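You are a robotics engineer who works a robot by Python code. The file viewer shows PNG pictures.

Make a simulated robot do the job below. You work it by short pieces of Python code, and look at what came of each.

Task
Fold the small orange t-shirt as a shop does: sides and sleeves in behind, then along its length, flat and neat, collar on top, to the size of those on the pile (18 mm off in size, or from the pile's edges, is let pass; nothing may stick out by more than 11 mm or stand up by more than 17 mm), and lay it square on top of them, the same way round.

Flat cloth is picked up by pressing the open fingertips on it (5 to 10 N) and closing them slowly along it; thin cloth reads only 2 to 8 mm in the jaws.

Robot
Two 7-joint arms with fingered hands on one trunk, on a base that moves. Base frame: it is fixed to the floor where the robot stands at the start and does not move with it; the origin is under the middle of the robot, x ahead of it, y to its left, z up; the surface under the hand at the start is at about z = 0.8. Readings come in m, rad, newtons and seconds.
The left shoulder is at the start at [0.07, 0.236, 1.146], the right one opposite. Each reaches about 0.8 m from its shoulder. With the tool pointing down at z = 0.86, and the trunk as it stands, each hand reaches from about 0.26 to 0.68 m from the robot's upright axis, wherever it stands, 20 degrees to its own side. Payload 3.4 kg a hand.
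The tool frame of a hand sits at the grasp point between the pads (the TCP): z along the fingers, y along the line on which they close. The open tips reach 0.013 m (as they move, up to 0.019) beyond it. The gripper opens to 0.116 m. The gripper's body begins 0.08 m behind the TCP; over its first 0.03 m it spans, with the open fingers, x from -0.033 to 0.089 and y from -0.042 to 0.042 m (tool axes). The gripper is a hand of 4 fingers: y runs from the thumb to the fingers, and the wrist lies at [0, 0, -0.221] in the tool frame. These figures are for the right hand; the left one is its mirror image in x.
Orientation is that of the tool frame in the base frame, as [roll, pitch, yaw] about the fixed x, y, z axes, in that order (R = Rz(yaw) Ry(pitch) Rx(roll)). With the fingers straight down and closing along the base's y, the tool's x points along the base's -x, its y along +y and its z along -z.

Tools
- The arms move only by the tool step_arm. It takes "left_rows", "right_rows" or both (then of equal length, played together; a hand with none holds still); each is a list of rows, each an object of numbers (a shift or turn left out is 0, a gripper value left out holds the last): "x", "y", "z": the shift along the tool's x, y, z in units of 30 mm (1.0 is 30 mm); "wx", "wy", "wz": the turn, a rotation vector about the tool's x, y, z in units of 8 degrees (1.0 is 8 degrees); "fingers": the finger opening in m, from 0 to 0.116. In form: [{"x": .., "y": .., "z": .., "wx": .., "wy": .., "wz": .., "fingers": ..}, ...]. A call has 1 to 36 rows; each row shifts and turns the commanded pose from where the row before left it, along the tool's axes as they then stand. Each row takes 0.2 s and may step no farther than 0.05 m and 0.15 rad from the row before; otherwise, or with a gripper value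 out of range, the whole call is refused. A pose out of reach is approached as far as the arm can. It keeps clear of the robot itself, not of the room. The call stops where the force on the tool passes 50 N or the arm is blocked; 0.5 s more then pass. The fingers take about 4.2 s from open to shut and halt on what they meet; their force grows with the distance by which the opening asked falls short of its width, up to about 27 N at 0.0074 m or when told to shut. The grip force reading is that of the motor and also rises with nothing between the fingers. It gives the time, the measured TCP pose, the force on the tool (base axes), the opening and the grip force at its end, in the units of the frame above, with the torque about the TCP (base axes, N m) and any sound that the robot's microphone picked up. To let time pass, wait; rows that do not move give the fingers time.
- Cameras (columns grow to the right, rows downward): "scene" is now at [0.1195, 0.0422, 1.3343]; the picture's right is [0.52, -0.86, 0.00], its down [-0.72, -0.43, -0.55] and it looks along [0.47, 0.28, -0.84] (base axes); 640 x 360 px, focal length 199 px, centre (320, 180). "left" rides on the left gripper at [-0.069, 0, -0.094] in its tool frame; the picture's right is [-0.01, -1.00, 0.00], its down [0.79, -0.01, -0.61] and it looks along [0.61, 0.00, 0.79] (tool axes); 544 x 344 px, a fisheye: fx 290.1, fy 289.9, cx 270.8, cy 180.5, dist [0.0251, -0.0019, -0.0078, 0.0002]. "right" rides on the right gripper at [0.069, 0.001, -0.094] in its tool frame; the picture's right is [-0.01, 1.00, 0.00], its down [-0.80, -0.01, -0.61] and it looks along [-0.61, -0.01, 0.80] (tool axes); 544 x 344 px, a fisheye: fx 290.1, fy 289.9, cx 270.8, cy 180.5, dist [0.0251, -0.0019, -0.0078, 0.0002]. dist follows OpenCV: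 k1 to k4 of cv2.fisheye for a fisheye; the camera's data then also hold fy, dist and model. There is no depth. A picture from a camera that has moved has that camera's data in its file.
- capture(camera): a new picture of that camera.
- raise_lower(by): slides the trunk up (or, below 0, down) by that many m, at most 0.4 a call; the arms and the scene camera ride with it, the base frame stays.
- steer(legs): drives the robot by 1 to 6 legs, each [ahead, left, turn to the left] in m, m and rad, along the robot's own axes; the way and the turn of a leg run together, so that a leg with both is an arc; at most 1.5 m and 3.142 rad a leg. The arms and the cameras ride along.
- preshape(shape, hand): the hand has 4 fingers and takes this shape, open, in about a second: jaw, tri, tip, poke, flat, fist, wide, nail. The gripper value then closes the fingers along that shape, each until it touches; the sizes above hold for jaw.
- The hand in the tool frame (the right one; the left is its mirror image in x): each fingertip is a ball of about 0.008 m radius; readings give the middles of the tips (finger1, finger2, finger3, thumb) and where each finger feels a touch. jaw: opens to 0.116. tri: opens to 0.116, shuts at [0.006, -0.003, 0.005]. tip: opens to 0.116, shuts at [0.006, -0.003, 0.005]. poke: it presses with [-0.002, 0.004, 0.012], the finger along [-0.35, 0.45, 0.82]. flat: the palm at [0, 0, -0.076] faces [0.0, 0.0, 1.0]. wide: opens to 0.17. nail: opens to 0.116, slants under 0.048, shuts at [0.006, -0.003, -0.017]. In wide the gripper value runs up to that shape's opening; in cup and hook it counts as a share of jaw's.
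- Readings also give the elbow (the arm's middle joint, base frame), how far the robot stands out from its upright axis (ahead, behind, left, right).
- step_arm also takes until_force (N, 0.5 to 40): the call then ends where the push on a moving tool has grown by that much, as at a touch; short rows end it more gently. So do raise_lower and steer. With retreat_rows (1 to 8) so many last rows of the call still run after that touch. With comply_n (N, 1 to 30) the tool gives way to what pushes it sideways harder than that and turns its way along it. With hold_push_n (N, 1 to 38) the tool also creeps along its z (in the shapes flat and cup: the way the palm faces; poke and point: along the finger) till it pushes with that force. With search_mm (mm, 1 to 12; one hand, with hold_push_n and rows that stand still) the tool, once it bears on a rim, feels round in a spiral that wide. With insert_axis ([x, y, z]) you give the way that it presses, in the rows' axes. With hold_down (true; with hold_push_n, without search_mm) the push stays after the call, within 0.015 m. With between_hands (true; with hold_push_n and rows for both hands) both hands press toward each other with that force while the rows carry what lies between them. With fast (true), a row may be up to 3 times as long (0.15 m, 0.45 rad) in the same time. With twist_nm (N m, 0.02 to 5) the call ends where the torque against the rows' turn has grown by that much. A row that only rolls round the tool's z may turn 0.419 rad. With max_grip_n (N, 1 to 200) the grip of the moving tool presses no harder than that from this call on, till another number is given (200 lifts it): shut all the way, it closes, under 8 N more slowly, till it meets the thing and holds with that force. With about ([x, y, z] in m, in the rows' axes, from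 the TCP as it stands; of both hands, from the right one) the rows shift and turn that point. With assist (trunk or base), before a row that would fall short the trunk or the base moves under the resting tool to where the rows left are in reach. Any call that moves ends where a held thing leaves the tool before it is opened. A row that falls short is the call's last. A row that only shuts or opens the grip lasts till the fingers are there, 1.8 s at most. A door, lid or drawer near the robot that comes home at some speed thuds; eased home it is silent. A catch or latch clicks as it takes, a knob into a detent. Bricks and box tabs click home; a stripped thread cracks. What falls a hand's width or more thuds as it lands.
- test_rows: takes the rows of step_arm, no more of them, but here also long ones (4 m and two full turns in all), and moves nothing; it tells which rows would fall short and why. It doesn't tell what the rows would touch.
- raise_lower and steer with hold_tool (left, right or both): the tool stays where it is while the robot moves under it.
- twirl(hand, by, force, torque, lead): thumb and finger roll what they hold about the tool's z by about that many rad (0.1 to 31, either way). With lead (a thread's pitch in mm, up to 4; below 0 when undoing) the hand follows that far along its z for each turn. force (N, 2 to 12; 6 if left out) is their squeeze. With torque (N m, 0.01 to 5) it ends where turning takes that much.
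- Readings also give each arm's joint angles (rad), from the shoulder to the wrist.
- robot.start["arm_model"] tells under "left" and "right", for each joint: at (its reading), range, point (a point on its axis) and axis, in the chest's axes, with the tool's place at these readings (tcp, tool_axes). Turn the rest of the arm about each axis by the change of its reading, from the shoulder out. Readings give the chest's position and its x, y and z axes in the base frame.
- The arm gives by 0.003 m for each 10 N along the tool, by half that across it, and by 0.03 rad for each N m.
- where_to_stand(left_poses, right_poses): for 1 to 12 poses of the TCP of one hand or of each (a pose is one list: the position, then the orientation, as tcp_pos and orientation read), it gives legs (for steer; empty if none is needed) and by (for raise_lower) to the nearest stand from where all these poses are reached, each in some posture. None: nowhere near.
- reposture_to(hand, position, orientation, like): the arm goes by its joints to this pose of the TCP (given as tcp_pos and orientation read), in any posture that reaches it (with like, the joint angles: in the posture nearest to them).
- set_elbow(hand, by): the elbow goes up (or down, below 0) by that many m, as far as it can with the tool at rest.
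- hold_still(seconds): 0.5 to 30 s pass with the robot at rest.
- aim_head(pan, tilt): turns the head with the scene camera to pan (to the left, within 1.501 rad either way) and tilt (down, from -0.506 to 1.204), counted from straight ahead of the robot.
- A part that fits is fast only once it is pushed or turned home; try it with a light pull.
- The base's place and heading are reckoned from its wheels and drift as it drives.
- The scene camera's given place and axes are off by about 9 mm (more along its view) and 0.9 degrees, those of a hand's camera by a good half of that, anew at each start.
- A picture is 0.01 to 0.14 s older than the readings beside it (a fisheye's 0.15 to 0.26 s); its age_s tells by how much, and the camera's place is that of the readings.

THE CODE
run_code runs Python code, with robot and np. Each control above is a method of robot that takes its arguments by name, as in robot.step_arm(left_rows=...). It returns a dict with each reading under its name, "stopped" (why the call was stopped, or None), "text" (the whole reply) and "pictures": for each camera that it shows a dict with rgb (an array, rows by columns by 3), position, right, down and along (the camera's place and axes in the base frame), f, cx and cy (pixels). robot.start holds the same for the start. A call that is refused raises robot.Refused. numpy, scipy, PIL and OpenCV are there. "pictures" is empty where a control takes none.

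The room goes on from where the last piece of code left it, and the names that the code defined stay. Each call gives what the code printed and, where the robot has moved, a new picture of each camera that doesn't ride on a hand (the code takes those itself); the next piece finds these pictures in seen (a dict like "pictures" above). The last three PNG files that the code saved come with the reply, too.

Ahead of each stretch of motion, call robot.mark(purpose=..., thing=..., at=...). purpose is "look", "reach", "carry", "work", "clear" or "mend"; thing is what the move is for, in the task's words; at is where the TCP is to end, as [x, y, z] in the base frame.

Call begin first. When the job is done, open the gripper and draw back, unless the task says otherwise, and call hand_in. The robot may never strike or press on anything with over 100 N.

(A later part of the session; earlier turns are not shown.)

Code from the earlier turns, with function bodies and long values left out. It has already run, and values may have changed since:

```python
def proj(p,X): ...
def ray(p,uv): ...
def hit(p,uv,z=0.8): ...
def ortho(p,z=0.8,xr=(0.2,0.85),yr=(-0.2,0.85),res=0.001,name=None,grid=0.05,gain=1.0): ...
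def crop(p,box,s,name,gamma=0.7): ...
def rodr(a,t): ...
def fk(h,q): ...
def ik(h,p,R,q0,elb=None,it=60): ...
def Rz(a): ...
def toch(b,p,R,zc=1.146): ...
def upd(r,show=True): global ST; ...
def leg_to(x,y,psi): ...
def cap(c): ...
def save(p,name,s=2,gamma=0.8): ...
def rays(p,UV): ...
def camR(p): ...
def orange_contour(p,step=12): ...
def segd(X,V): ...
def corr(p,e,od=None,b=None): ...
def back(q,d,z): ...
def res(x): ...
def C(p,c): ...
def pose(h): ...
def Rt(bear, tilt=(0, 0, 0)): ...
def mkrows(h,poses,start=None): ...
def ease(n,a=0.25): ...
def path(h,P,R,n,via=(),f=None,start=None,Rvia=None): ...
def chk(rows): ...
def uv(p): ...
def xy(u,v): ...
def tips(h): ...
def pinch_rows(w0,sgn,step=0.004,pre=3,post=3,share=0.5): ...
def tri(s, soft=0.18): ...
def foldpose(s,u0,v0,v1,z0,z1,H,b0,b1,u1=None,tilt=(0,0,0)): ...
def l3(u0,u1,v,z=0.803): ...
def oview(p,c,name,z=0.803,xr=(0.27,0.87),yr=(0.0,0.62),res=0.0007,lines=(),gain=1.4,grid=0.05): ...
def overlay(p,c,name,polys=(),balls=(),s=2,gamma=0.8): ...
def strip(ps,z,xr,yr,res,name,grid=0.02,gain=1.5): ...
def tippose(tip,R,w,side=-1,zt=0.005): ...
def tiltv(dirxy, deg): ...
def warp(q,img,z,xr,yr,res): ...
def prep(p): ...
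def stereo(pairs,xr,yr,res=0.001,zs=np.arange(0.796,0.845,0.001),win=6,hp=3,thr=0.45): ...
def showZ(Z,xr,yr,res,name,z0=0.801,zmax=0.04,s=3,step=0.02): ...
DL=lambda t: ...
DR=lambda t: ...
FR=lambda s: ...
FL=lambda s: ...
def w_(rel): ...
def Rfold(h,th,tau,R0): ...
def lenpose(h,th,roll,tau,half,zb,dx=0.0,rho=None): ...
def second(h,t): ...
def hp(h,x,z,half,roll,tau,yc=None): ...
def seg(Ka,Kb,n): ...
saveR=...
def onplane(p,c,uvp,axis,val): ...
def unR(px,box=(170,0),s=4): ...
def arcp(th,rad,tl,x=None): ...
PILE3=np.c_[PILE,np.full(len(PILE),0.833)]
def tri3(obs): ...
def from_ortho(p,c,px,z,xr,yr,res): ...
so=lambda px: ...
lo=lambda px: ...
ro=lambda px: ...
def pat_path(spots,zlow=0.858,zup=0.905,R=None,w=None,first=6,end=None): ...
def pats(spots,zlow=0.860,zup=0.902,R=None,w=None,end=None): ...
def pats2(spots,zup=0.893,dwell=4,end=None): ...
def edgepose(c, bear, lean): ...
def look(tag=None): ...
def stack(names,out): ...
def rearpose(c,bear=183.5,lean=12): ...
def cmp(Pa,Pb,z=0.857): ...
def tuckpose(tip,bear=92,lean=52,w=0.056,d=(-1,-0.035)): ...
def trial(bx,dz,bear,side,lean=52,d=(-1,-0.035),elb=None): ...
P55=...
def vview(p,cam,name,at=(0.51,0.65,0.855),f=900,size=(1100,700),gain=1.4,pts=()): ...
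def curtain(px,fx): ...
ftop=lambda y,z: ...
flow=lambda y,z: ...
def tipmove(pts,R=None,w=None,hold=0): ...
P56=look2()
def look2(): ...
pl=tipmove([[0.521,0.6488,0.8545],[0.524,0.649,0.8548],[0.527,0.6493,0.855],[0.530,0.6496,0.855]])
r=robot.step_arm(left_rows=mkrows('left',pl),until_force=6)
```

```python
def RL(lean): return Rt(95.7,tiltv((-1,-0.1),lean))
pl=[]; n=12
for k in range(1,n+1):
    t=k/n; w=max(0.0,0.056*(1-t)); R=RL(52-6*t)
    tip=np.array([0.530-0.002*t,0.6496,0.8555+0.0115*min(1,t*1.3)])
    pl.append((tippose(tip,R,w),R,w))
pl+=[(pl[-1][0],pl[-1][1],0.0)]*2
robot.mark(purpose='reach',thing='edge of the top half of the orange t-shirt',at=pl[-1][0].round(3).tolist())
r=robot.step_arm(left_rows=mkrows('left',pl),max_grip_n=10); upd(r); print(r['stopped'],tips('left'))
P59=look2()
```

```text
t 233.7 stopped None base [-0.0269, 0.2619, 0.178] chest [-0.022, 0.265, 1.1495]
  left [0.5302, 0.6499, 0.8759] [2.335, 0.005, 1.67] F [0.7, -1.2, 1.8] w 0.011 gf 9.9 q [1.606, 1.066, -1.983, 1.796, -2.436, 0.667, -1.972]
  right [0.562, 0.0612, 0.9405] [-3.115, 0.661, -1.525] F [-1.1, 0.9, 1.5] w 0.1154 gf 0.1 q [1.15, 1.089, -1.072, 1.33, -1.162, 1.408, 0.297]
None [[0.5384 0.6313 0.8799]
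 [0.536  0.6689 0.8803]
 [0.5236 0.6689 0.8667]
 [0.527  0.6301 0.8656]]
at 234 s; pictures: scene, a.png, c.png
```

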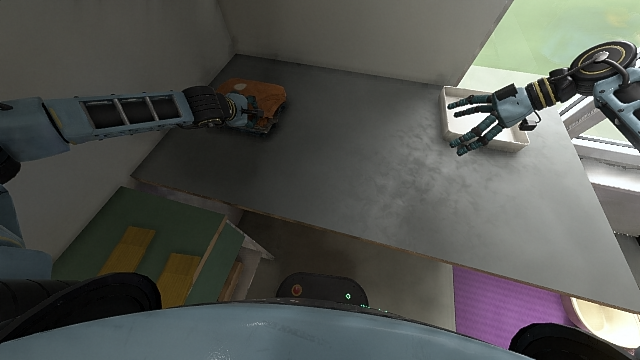

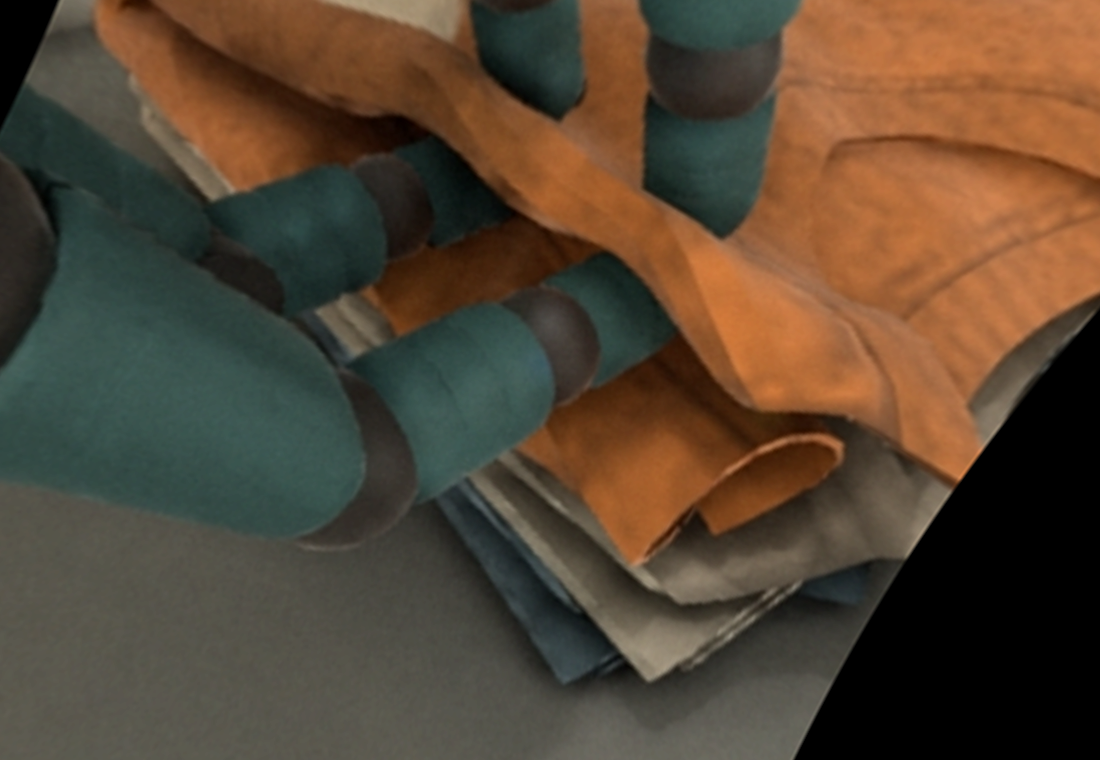

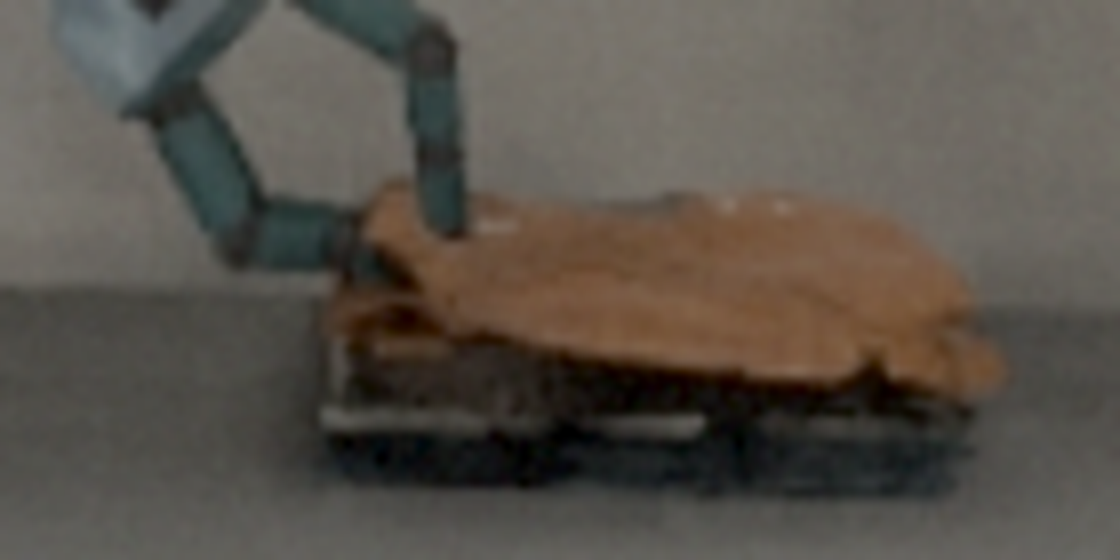

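```python
inv=vview(P59['left'],'left','a.png',at=(0.515,0.635,0.85),f=750,size=(1100,760),gain=1.7)
q=C(P59['left'],'left'); o=q['position']; print(o.round(3))
def onz(px,zs,inv=None,q=None):
    d=ray(q,inv(*px)); o=q['position']; return [(o+d*(zz-o[2])/d[2]).round(3).tolist() for zz in zs]
for px in [(637,562),(520,450),(398,332),(365,290),(232,188),(130,70)]: print('low',onz(px,(0.842,0.846,0.85),inv,q))
for px in [(650,680),(470,478),(305,315),(142,118)]: print('beige',onz(px,(0.822,0.826,0.83),inv,q))
for px in [(677,603),(640,572),(505,455),(350,296)]: print('beige top',onz(px,(0.835,0.839),inv,q))
for px in [(843,450),(717,533)]: print('inner',onz(px,(0.846,0.852),inv,q))
oview(P59['left'],'left','b.png',z=0.846,xr=(0.47,0.60),yr=(0.55,0.86),res=0.00025,lines=[PILE3],gain=1.6,grid=0.01)
oview(P59['scene'],'scene','c.png',z=0.846,xr=(0.44,0.76),yr=(0.5,0.88),res=0.0004,lines=[PILE3],gain=2.0,grid=0.02)
```

```text
[0.468 0.574 0.937]
low [[0.508, 0.606, 0.842], [0.506, 0.605, 0.846], [0.505, 0.603, 0.85]]
low [[0.507, 0.632, 0.842], [0.505, 0.629, 0.846], [0.503, 0.627, 0.85]]
low [[0.505, 0.667, 0.842], [0.503, 0.663, 0.846], [0.502, 0.659, 0.85]]
low [[0.505, 0.68, 0.842], [0.504, 0.676, 0.846], [0.502, 0.671, 0.85]]
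low [[0.498, 0.728, 0.842], [0.497, 0.722, 0.846], [0.496, 0.715, 0.85]]
low [[0.498, 0.798, 0.842], [0.497, 0.788, 0.846], [0.495, 0.779, 0.85]]
beige [[0.505, 0.597, 0.822], [0.504, 0.596, 0.826], [0.502, 0.596, 0.83]]
beige [[0.504, 0.645, 0.822], [0.503, 0.642, 0.826], [0.501, 0.64, 0.83]]
beige [[0.499, 0.703, 0.822], [0.498, 0.699, 0.826], [0.497, 0.694, 0.83]]
beige [[0.498, 0.812, 0.822], [0.497, 0.803, 0.826], [0.496, 0.795, 0.83]]
beige top [[0.511, 0.6, 0.835], [0.51, 0.599, 0.839]]
beige top [[0.51, 0.607, 0.835], [0.509, 0.606, 0.839]]
beige top [[0.507, 0.637, 0.835], [0.505, 0.634, 0.839]]
beige top [[0.505, 0.688, 0.835], [0.503, 0.684, 0.839]]
inner [[0.543, 0.6, 0.846], [0.538, 0.598, 0.852]]
inner [[0.518, 0.601, 0.846], [0.515, 0.6, 0.852]]
at 234 s; pictures: a.png, b.png, c.png
```

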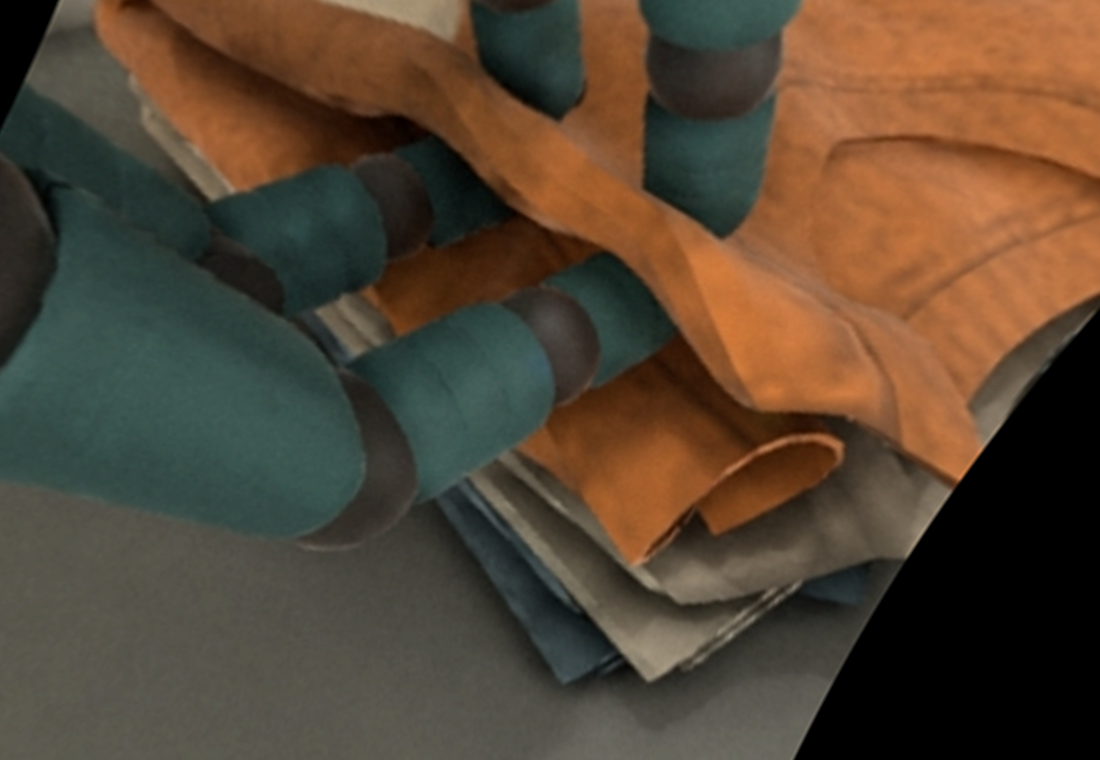

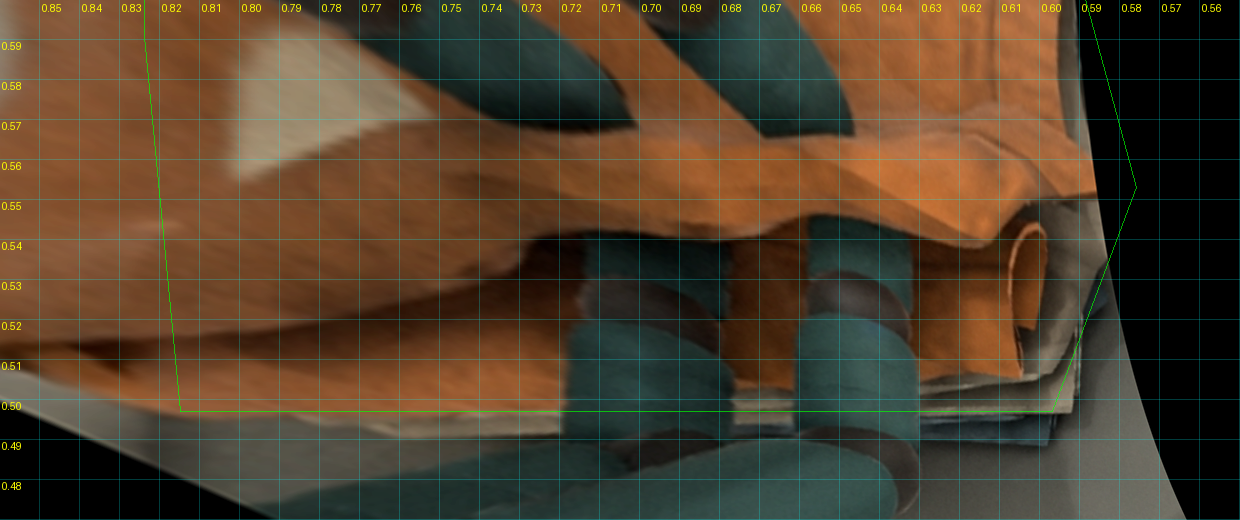

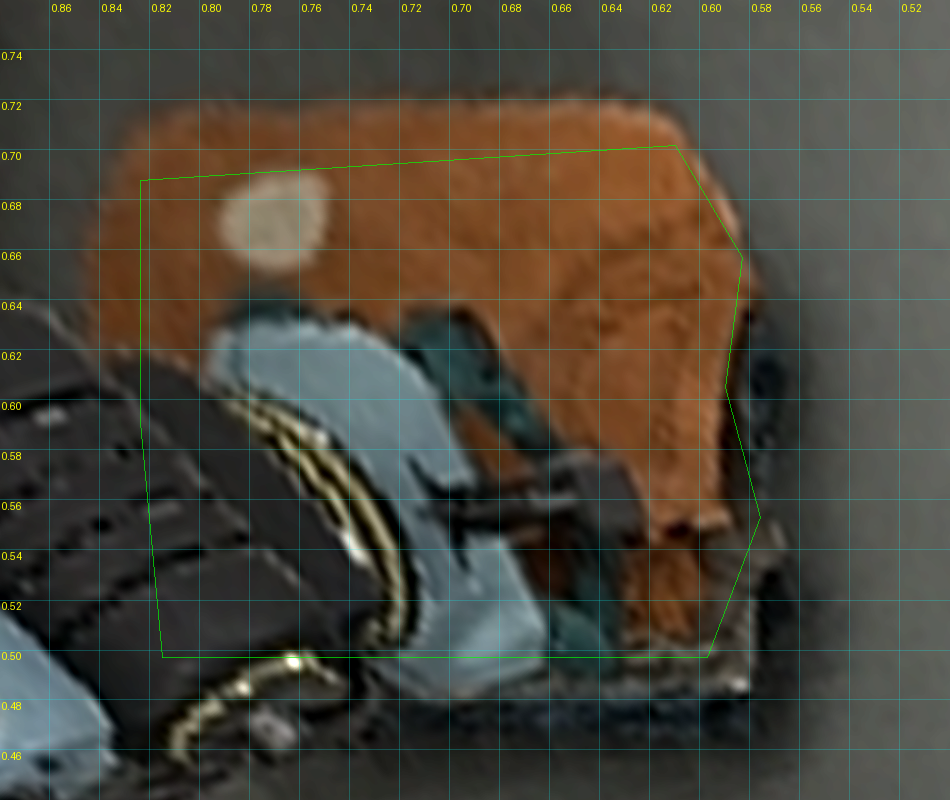

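```python
pl=[]; R=RL(46)
for k in range(1,7):
    t=k/6; w=0.004+0.028*min(1,t*1.2)
    pl.append((tippose([0.527-0.005*t,0.6496,0.8675+0.002*t],R,0.002+0.030*t),R,w))
for x,z in [(0.517,0.8695),(0.511,0.8695),(0.504,0.8695),(0.496,0.87),(0.487,0.872),(0.478,0.876)]:
    pl.append((tippose([x,0.6496-0.1*(0.522-x),z],R,0.032),R,0.032))
robot.mark(purpose='clear',thing='edge of the top half of the orange t-shirt',at=pl[-1][0].round(3).tolist())
r=robot.step_arm(left_rows=mkrows('left',pl),max_grip_n=200); upd(r); print(r['stopped'],tips('left'))
P60=look2()
oview(P60['scene'],'scene','b.png',z=0.855,xr=(0.44,0.76),yr=(0.5,0.88),res=0.0004,lines=[PILE3],gain=2.0,grid=0.02)
```

```text
t 236.7 stopped None base [-0.0269, 0.2619, 0.178] chest [-0.0224, 0.265, 1.1496]
  left [0.4911, 0.6463, 0.8972] [2.337, -0.005, 1.67] F [0.6, -1.2, 1.6] w 0.0311 gf 0.1 q [1.646, 1.206, -1.97, 1.991, -2.452, 0.756, -1.988]
  right [0.5617, 0.0613, 0.9406] [-3.116, 0.663, -1.525] F [-1.2, 0.8, 1.6] w 0.1154 gf 0.1 q [1.152, 1.087, -1.072, 1.328, -1.162, 1.408, 0.295]
None [[0.5132 0.6291 0.9107]
 [0.5094 0.6674 0.9109]
 [0.4766 0.6645 0.8762]
 [0.4803 0.6257 0.8765]]
at 237 s; pictures: scene, a.png, c.png, b.png
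```

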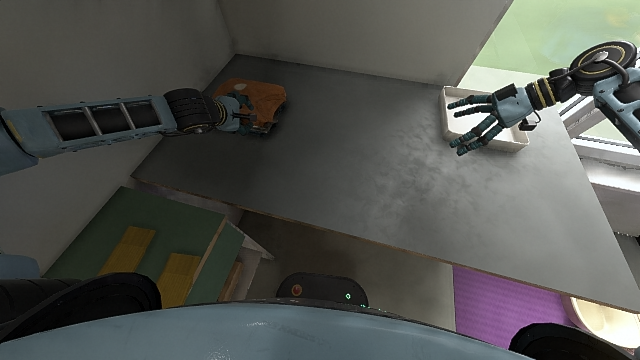

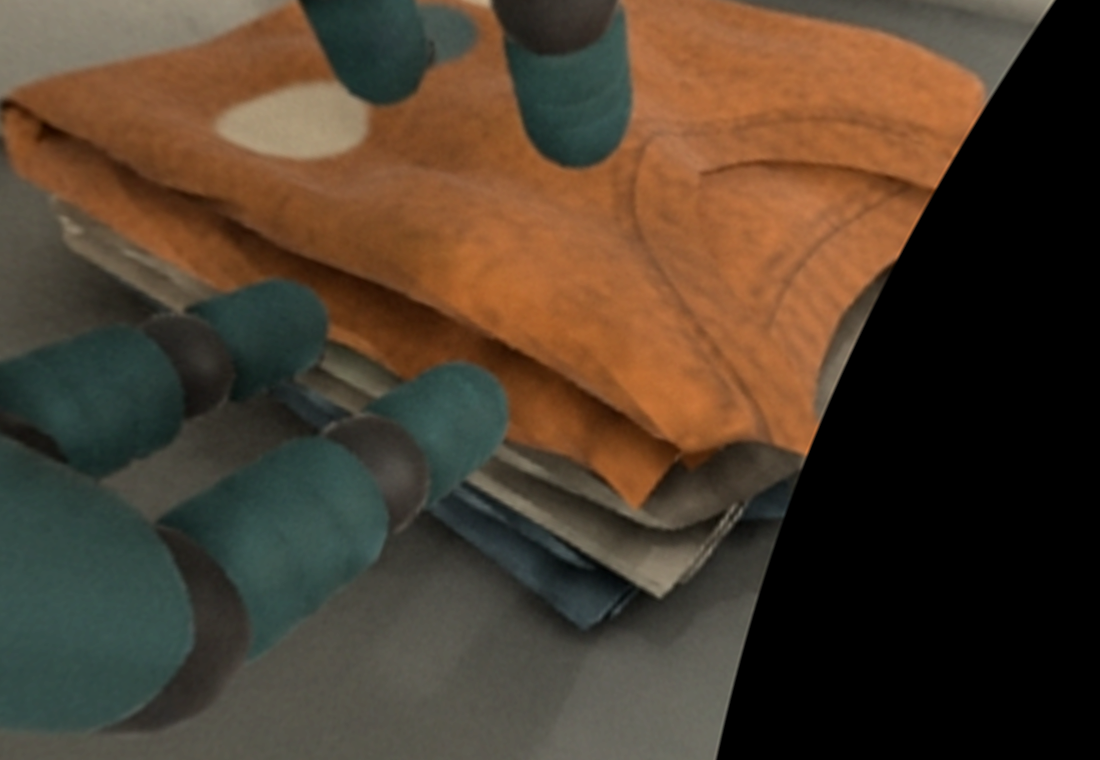

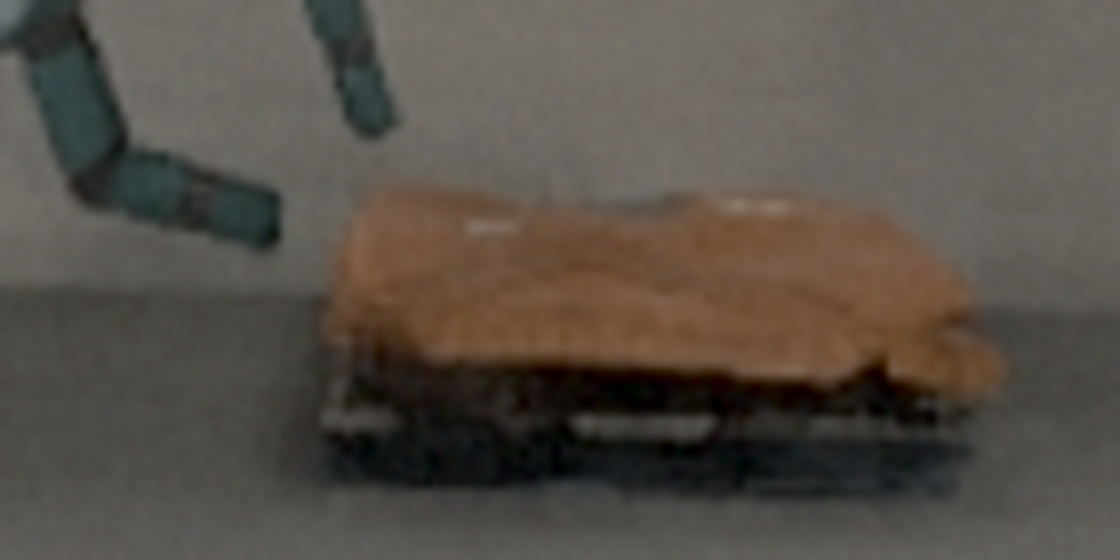

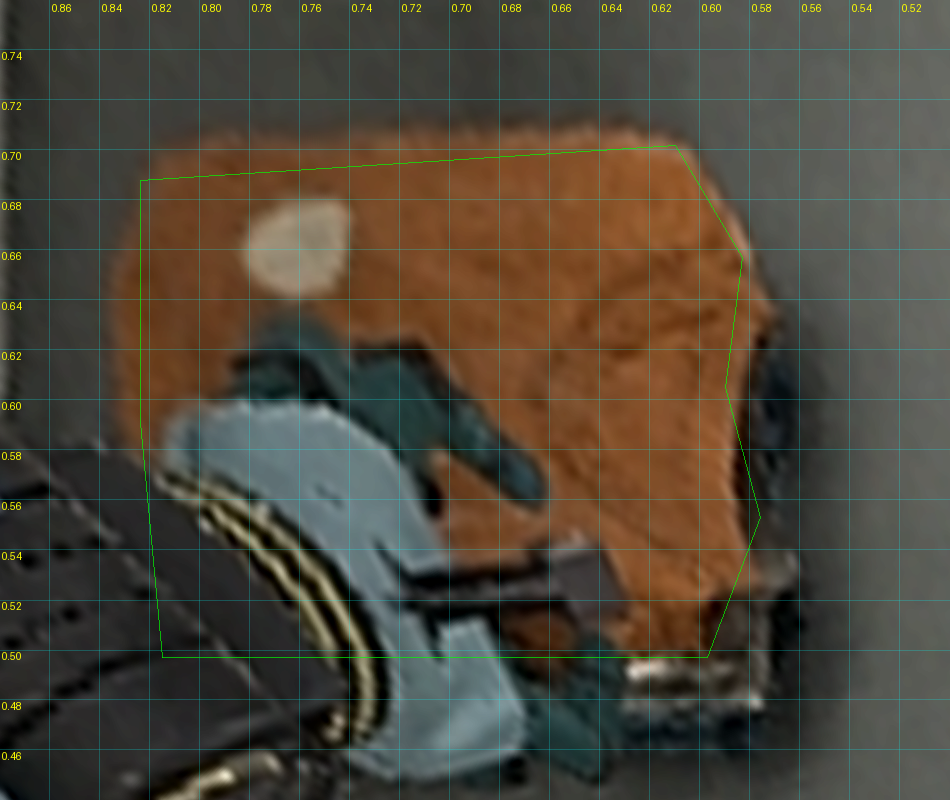

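```python
R0=Rt(182)
pl=path('left',[0.52,0.64,0.965],R0,18,via=[[0.495,0.644,0.93]],f=0.022)
rows=mkrows('left',pl); print(chk(rows)); t=robot.test_rows(left_rows=rows)['text']; print(t)
assert t.startswith('every')
robot.mark(purpose='reach',thing='far hem corner of the folded orange t-shirt',at=[0.717,0.675,0.965])
r=robot.step_arm(left_rows=rows); upd(r)
P61={c:cap(c) for c in ['scene','left','right']}
r=robot.steer(legs=[[0.2,0,0]],hold_tool='right'); upd(r); print(r['stopped'])
P62={c:cap(c) for c in ['scene','left','right']}
oview(P61['left'],'left','a.png',z=0.855,xr=(0.47,0.60),yr=(0.55,0.86),res=0.00025,lines=[PILE3],gain=1.6,grid=0.01)
oview(P62['left'],'left','b.png',z=0.855,xr=(0.46,0.76),yr=(0.54,0.87),res=0.0003,lines=[PILE3],gain=1.8,grid=0.02)
oview(P62['scene'],'scene','c.png',z=0.855,xr=(0.44,0.76),yr=(0.5,0.88),res=0.0004,lines=[PILE3],gain=2.0,grid=0.02)
```

```text
(np.float64(0.005655382418459468), np.float64(0.12039549955160243))
every row is in reach
left fingertips at the last pose, as now bent (base frame): [[0.538, 0.665, 0.96], [0.5, 0.664, 0.96], [0.502, 0.616, 0.96], [0.54, 0.617, 0.96]]
t 240.8 stopped None base [-0.0269, 0.2619, 0.178] chest [-0.0215, 0.2648, 1.1486]
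  left [0.5204, 0.6397, 0.965] [3.138, -0.002, -3.103] F [-0.8, 0.3, -0.3] w 0.023 gf 0.0 q [1.723, 0.595, -1.723, 1.011, -1.433, 1.581, -1.304]
  right [0.562, 0.0609, 0.9404] [-3.116, 0.663, -1.525] F [-1.2, 1.1, 1.7] w 0.1154 gf 0.2 q [1.152, 1.091, -1.072, 1.333, -1.162, 1.408, 0.298]
t 245.5 stopped None base [0.1707, 0.3025, 0.176] chest [0.1733, 0.3018, 1.1486]
  left [0.7156, 0.6776, 0.9655] [3.138, -0.002, -3.103] F [-0.7, 0.6, -0.3] w 0.023 gf 0.0 q [1.721, 0.592, -1.723, 1.004, -1.433, 1.581, -1.307]
  right [0.5608, 0.063, 0.9406] [-3.115, 0.663, -1.524] F [-0.9, 0.9, 1.6] w 0.1154 gf 0.1 q [0.927, 1.892, -1.148, 2.178, -0.852, 1.056, 0.195]
None
at 246 s; pictures: scene, a.png, b.png, c.png
```

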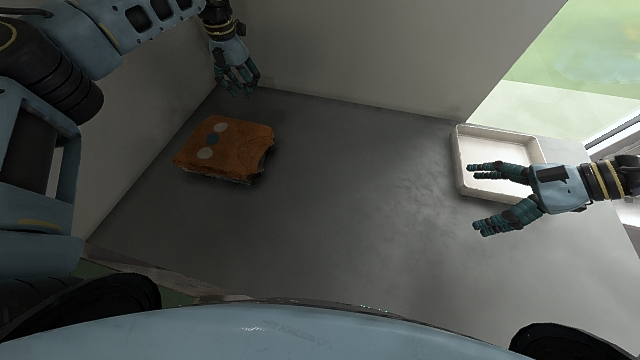

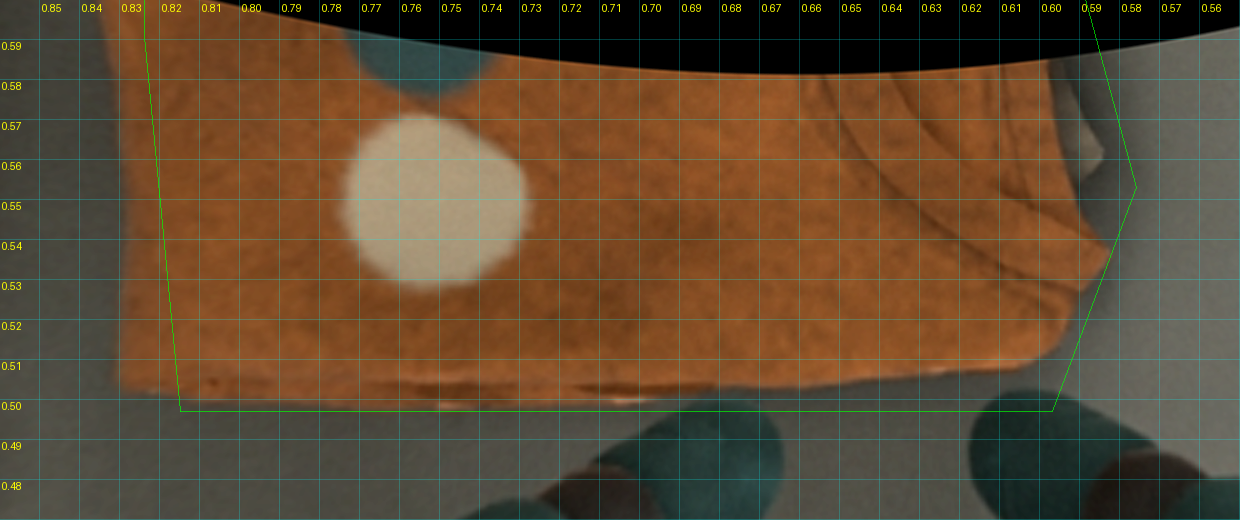

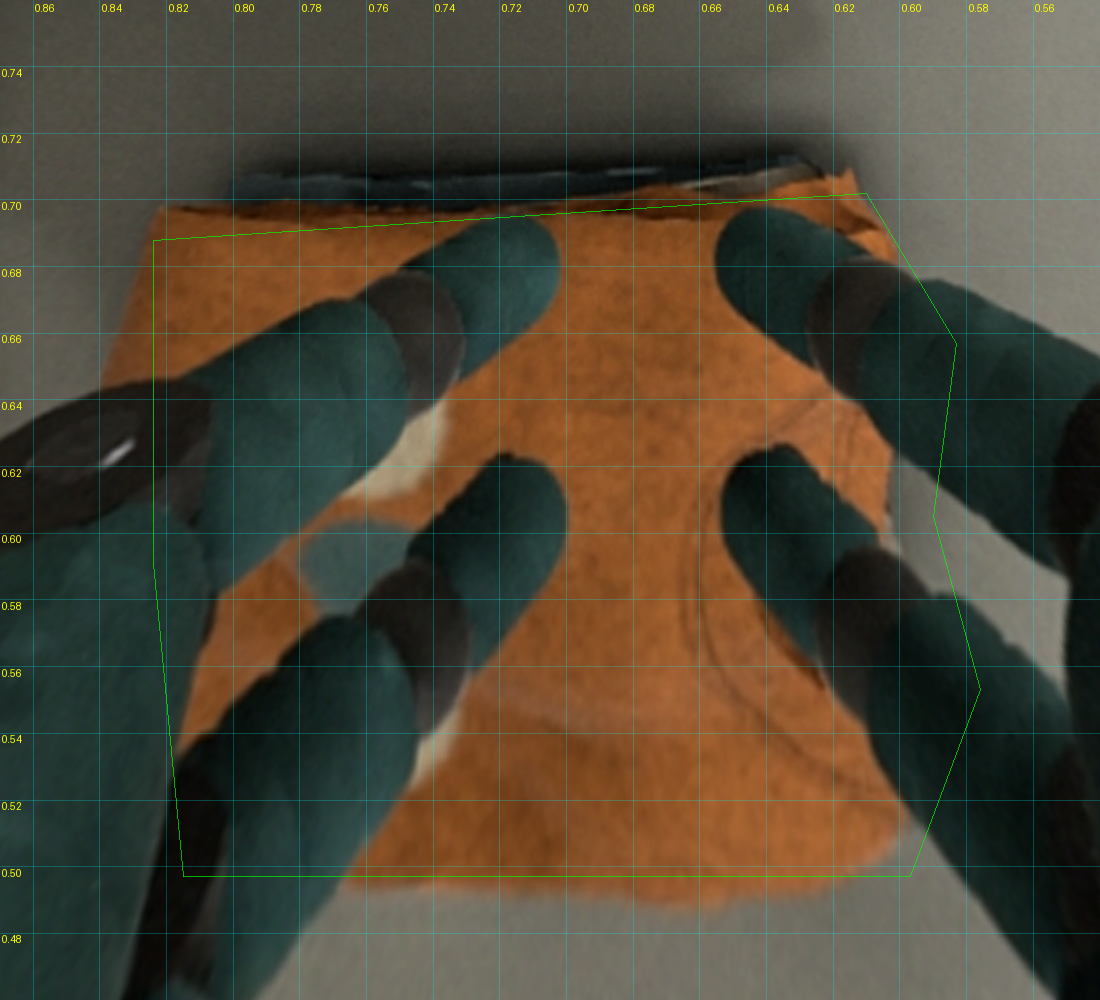

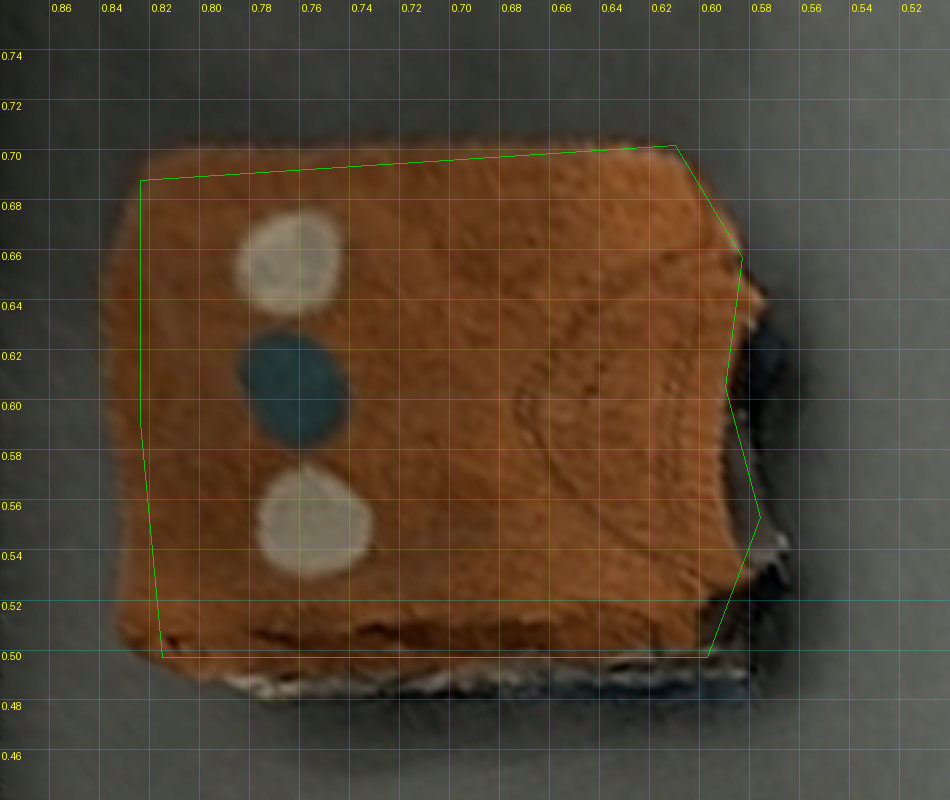

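```python
RF=Rt(177)
def farpose(c): return np.array(c)-RF@np.array([0.019,0,0.005])
f1=farpose([0.724,0.637,0.849])
pl=path('left',f1,RF,8,via=[f1+[-0.002,0.006,0.045]])
t=robot.test_rows(left_rows=mkrows('left',pl+[(farpose([0.700,0.637,0.849]),RF,None)]))['text']; print(t); assert t.startswith('every')
robot.mark(purpose='reach',thing='far hem corner of the folded orange t-shirt',at=f1.round(3).tolist())
r=robot.step_arm(left_rows=mkrows('left',pl)); upd(r); print(tips('left'))
P63={c:cap(c) for c in ['scene','left','right']}
vview(P63['left'],'left','a.png',at=(0.69,0.66,0.85),f=800,size=(1100,760),gain=2.0); saveR(P63['right'],'c.png',(235,105,375,175),8)
```

```text
every row is in reach
left fingertips at the last pose, as now bent (base frame): [[0.739, 0.655, 0.849], [0.701, 0.657, 0.849], [0.699, 0.619, 0.849], [0.737, 0.617, 0.85]]
t 248.3 stopped None base [0.1706, 0.3024, 0.176] chest [0.1738, 0.3016, 1.1486]
  left [0.7429, 0.6368, 0.854] [-3.14, -0.002, 3.089] F [-0.6, -0.1, 0.1] w 0.023 gf 0.0 q [1.51, 0.391, -1.74, 0.782, -1.471, 1.393, -1.417]
  right [0.5612, 0.0628, 0.9404] [-3.117, 0.663, -1.524] F [-1.0, 1.0, 1.8] w 0.1154 gf 0.0 q [0.927, 1.892, -1.148, 2.176, -0.852, 1.056, 0.195]
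[[0.7626 0.6549 0.8489]
 [0.7244 0.6564 0.8486]
 [0.7236 0.619  0.8488]
 [0.7604 0.6171 0.85  ]]
at 248 s; pictures: scene, a.png, c.png
```

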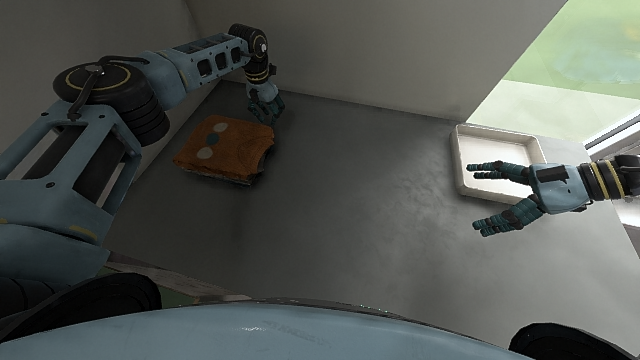

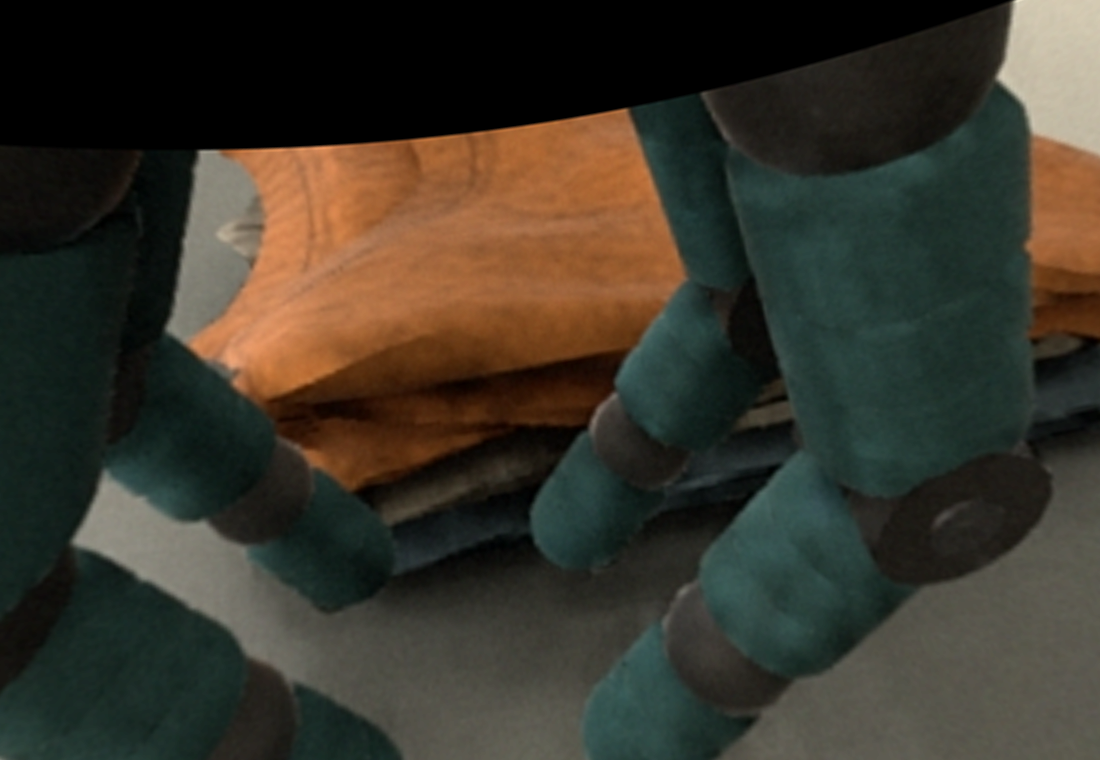

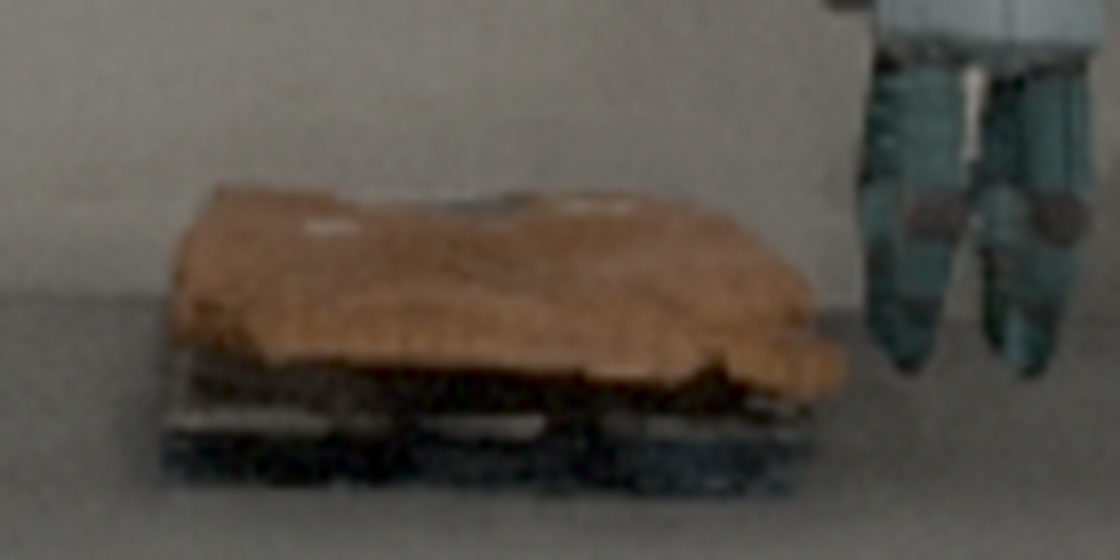

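```python
pl=[(farpose([x,0.637,z]),RF,None) for x,z in [(0.720,0.8465),(0.715,0.846),(0.710,0.846),(0.706,0.8475),(0.702,0.8495),(0.699,0.851),(0.697,0.852)]]
robot.mark(purpose='work',thing='far hem corner of the folded orange t-shirt',at=pl[-1][0].round(3).tolist())
r=robot.step_arm(left_rows=mkrows('left',pl),until_force=7); upd(r); print(r['stopped'],tips('left'))
P64={c:cap(c) for c in ['scene','left','right']}
vview(P64['left'],'left','a.png',at=(0.69,0.66,0.85),f=700,size=(1100,760),gain=2.0); saveR(P64['right'],'c.png',(235,105,375,175),8)
```

```text
t 250.2 stopped None base [0.1706, 0.3025, 0.176] chest [0.1737, 0.3017, 1.1486]
  left [0.7166, 0.6357, 0.8567] [3.14, 0.005, 3.089] F [-0.3, 0.0, -0.4] w 0.023 gf 0.0 q [1.536, 0.539, -1.756, 1.056, -1.501, 1.374, -1.29]
  right [0.5612, 0.0629, 0.9404] [-3.117, 0.663, -1.524] F [-0.8, 1.0, 1.7] w 0.1154 gf 0.0 q [0.927, 1.892, -1.148, 2.176, -0.852, 1.056, 0.195]
None [[0.7363 0.6538 0.8518]
 [0.6981 0.6553 0.8512]
 [0.6974 0.6179 0.8513]
 [0.7341 0.6161 0.8528]]
at 250 s; pictures: scene, a.png, c.png
```

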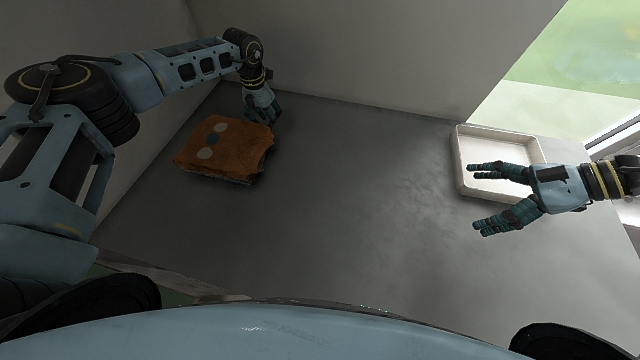

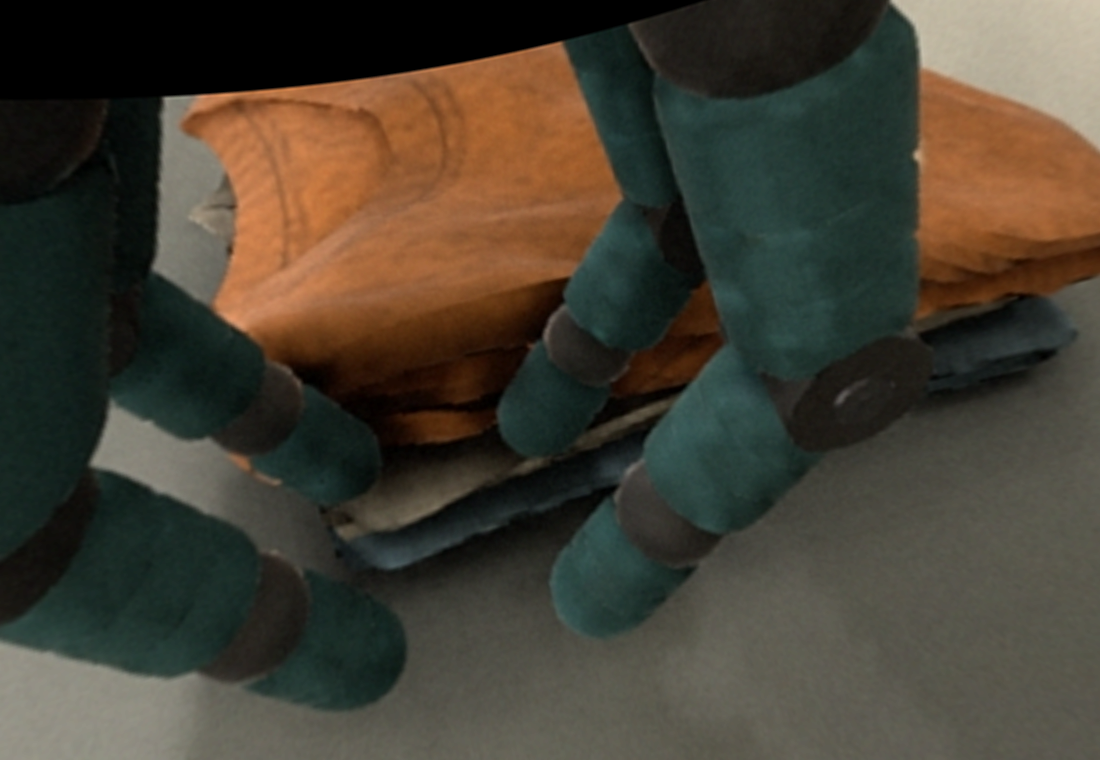

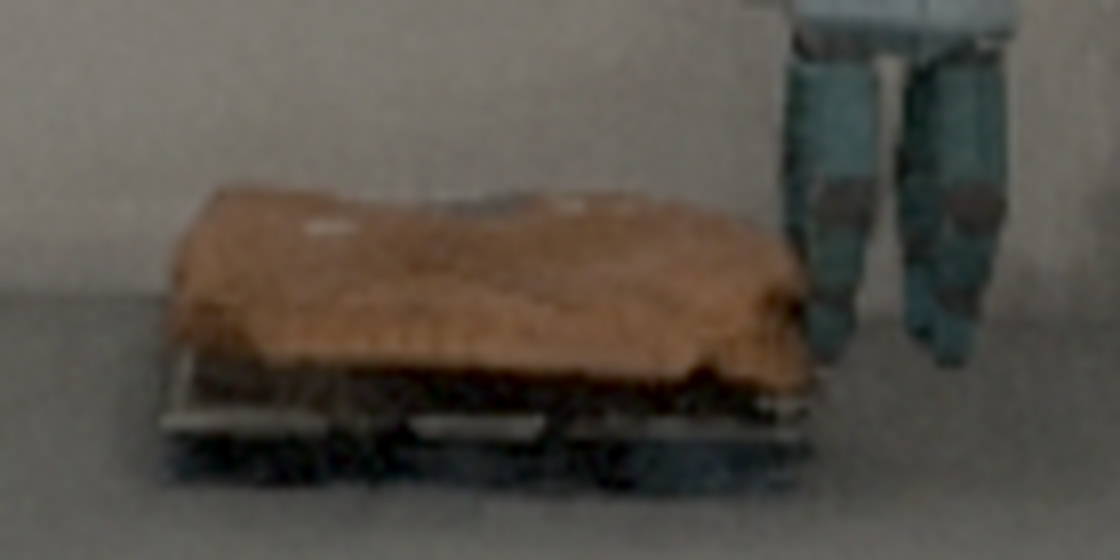

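```python
p0,_=pose('left')
pl=[(p0+[0.004,0,0.001],RF,None),(p0+[0.010,0,0.005],RF,None),(p0+[0.014,0,0.02],RF,None)]
pl+=path('left',[0.665,0.69,0.975],Rt(182),8,via=[[0.722,0.645,0.925]],f=0.085,start=(pl[-1][0],RF))
robot.mark(purpose='clear',thing='far hem corner of the folded orange t-shirt',at=[0.665,0.69,0.975])
r=robot.step_arm(left_rows=mkrows('left',pl)); upd(r)
P65={c:cap(c) for c in ['scene','left','right']}
oview(P65['left'],'left','a.png',z=0.855,xr=(0.46,0.74),yr=(0.54,0.87),res=0.0003,lines=[PILE3],gain=1.8,grid=0.02)
oview(P65['scene'],'scene','b.png',z=0.855,xr=(0.44,0.76),yr=(0.5,0.88),res=0.0004,lines=[PILE3],gain=2.0,grid=0.02)
saveR(P65['right'],'c.png',(235,115,355,175),9)
```

```text
t 252.9 stopped None base [0.1706, 0.3024, 0.176] chest [0.1734, 0.3019, 1.1486]
  left [0.6646, 0.6899, 0.9747] [3.14, 0.002, -3.108] F [-0.2, 0.3, -0.2] w 0.0852 gf 0.0 q [1.751, 0.824, -1.691, 1.34, -1.457, 1.607, -1.206]
  right [0.5613, 0.0632, 0.9405] [-3.117, 0.663, -1.524] F [-0.9, 1.3, 1.8] w 0.1154 gf 0.1 q [0.927, 1.89, -1.147, 2.176, -0.852, 1.056, 0.195]
at 253 s; pictures: scene, a.png, b.png, c.png
```

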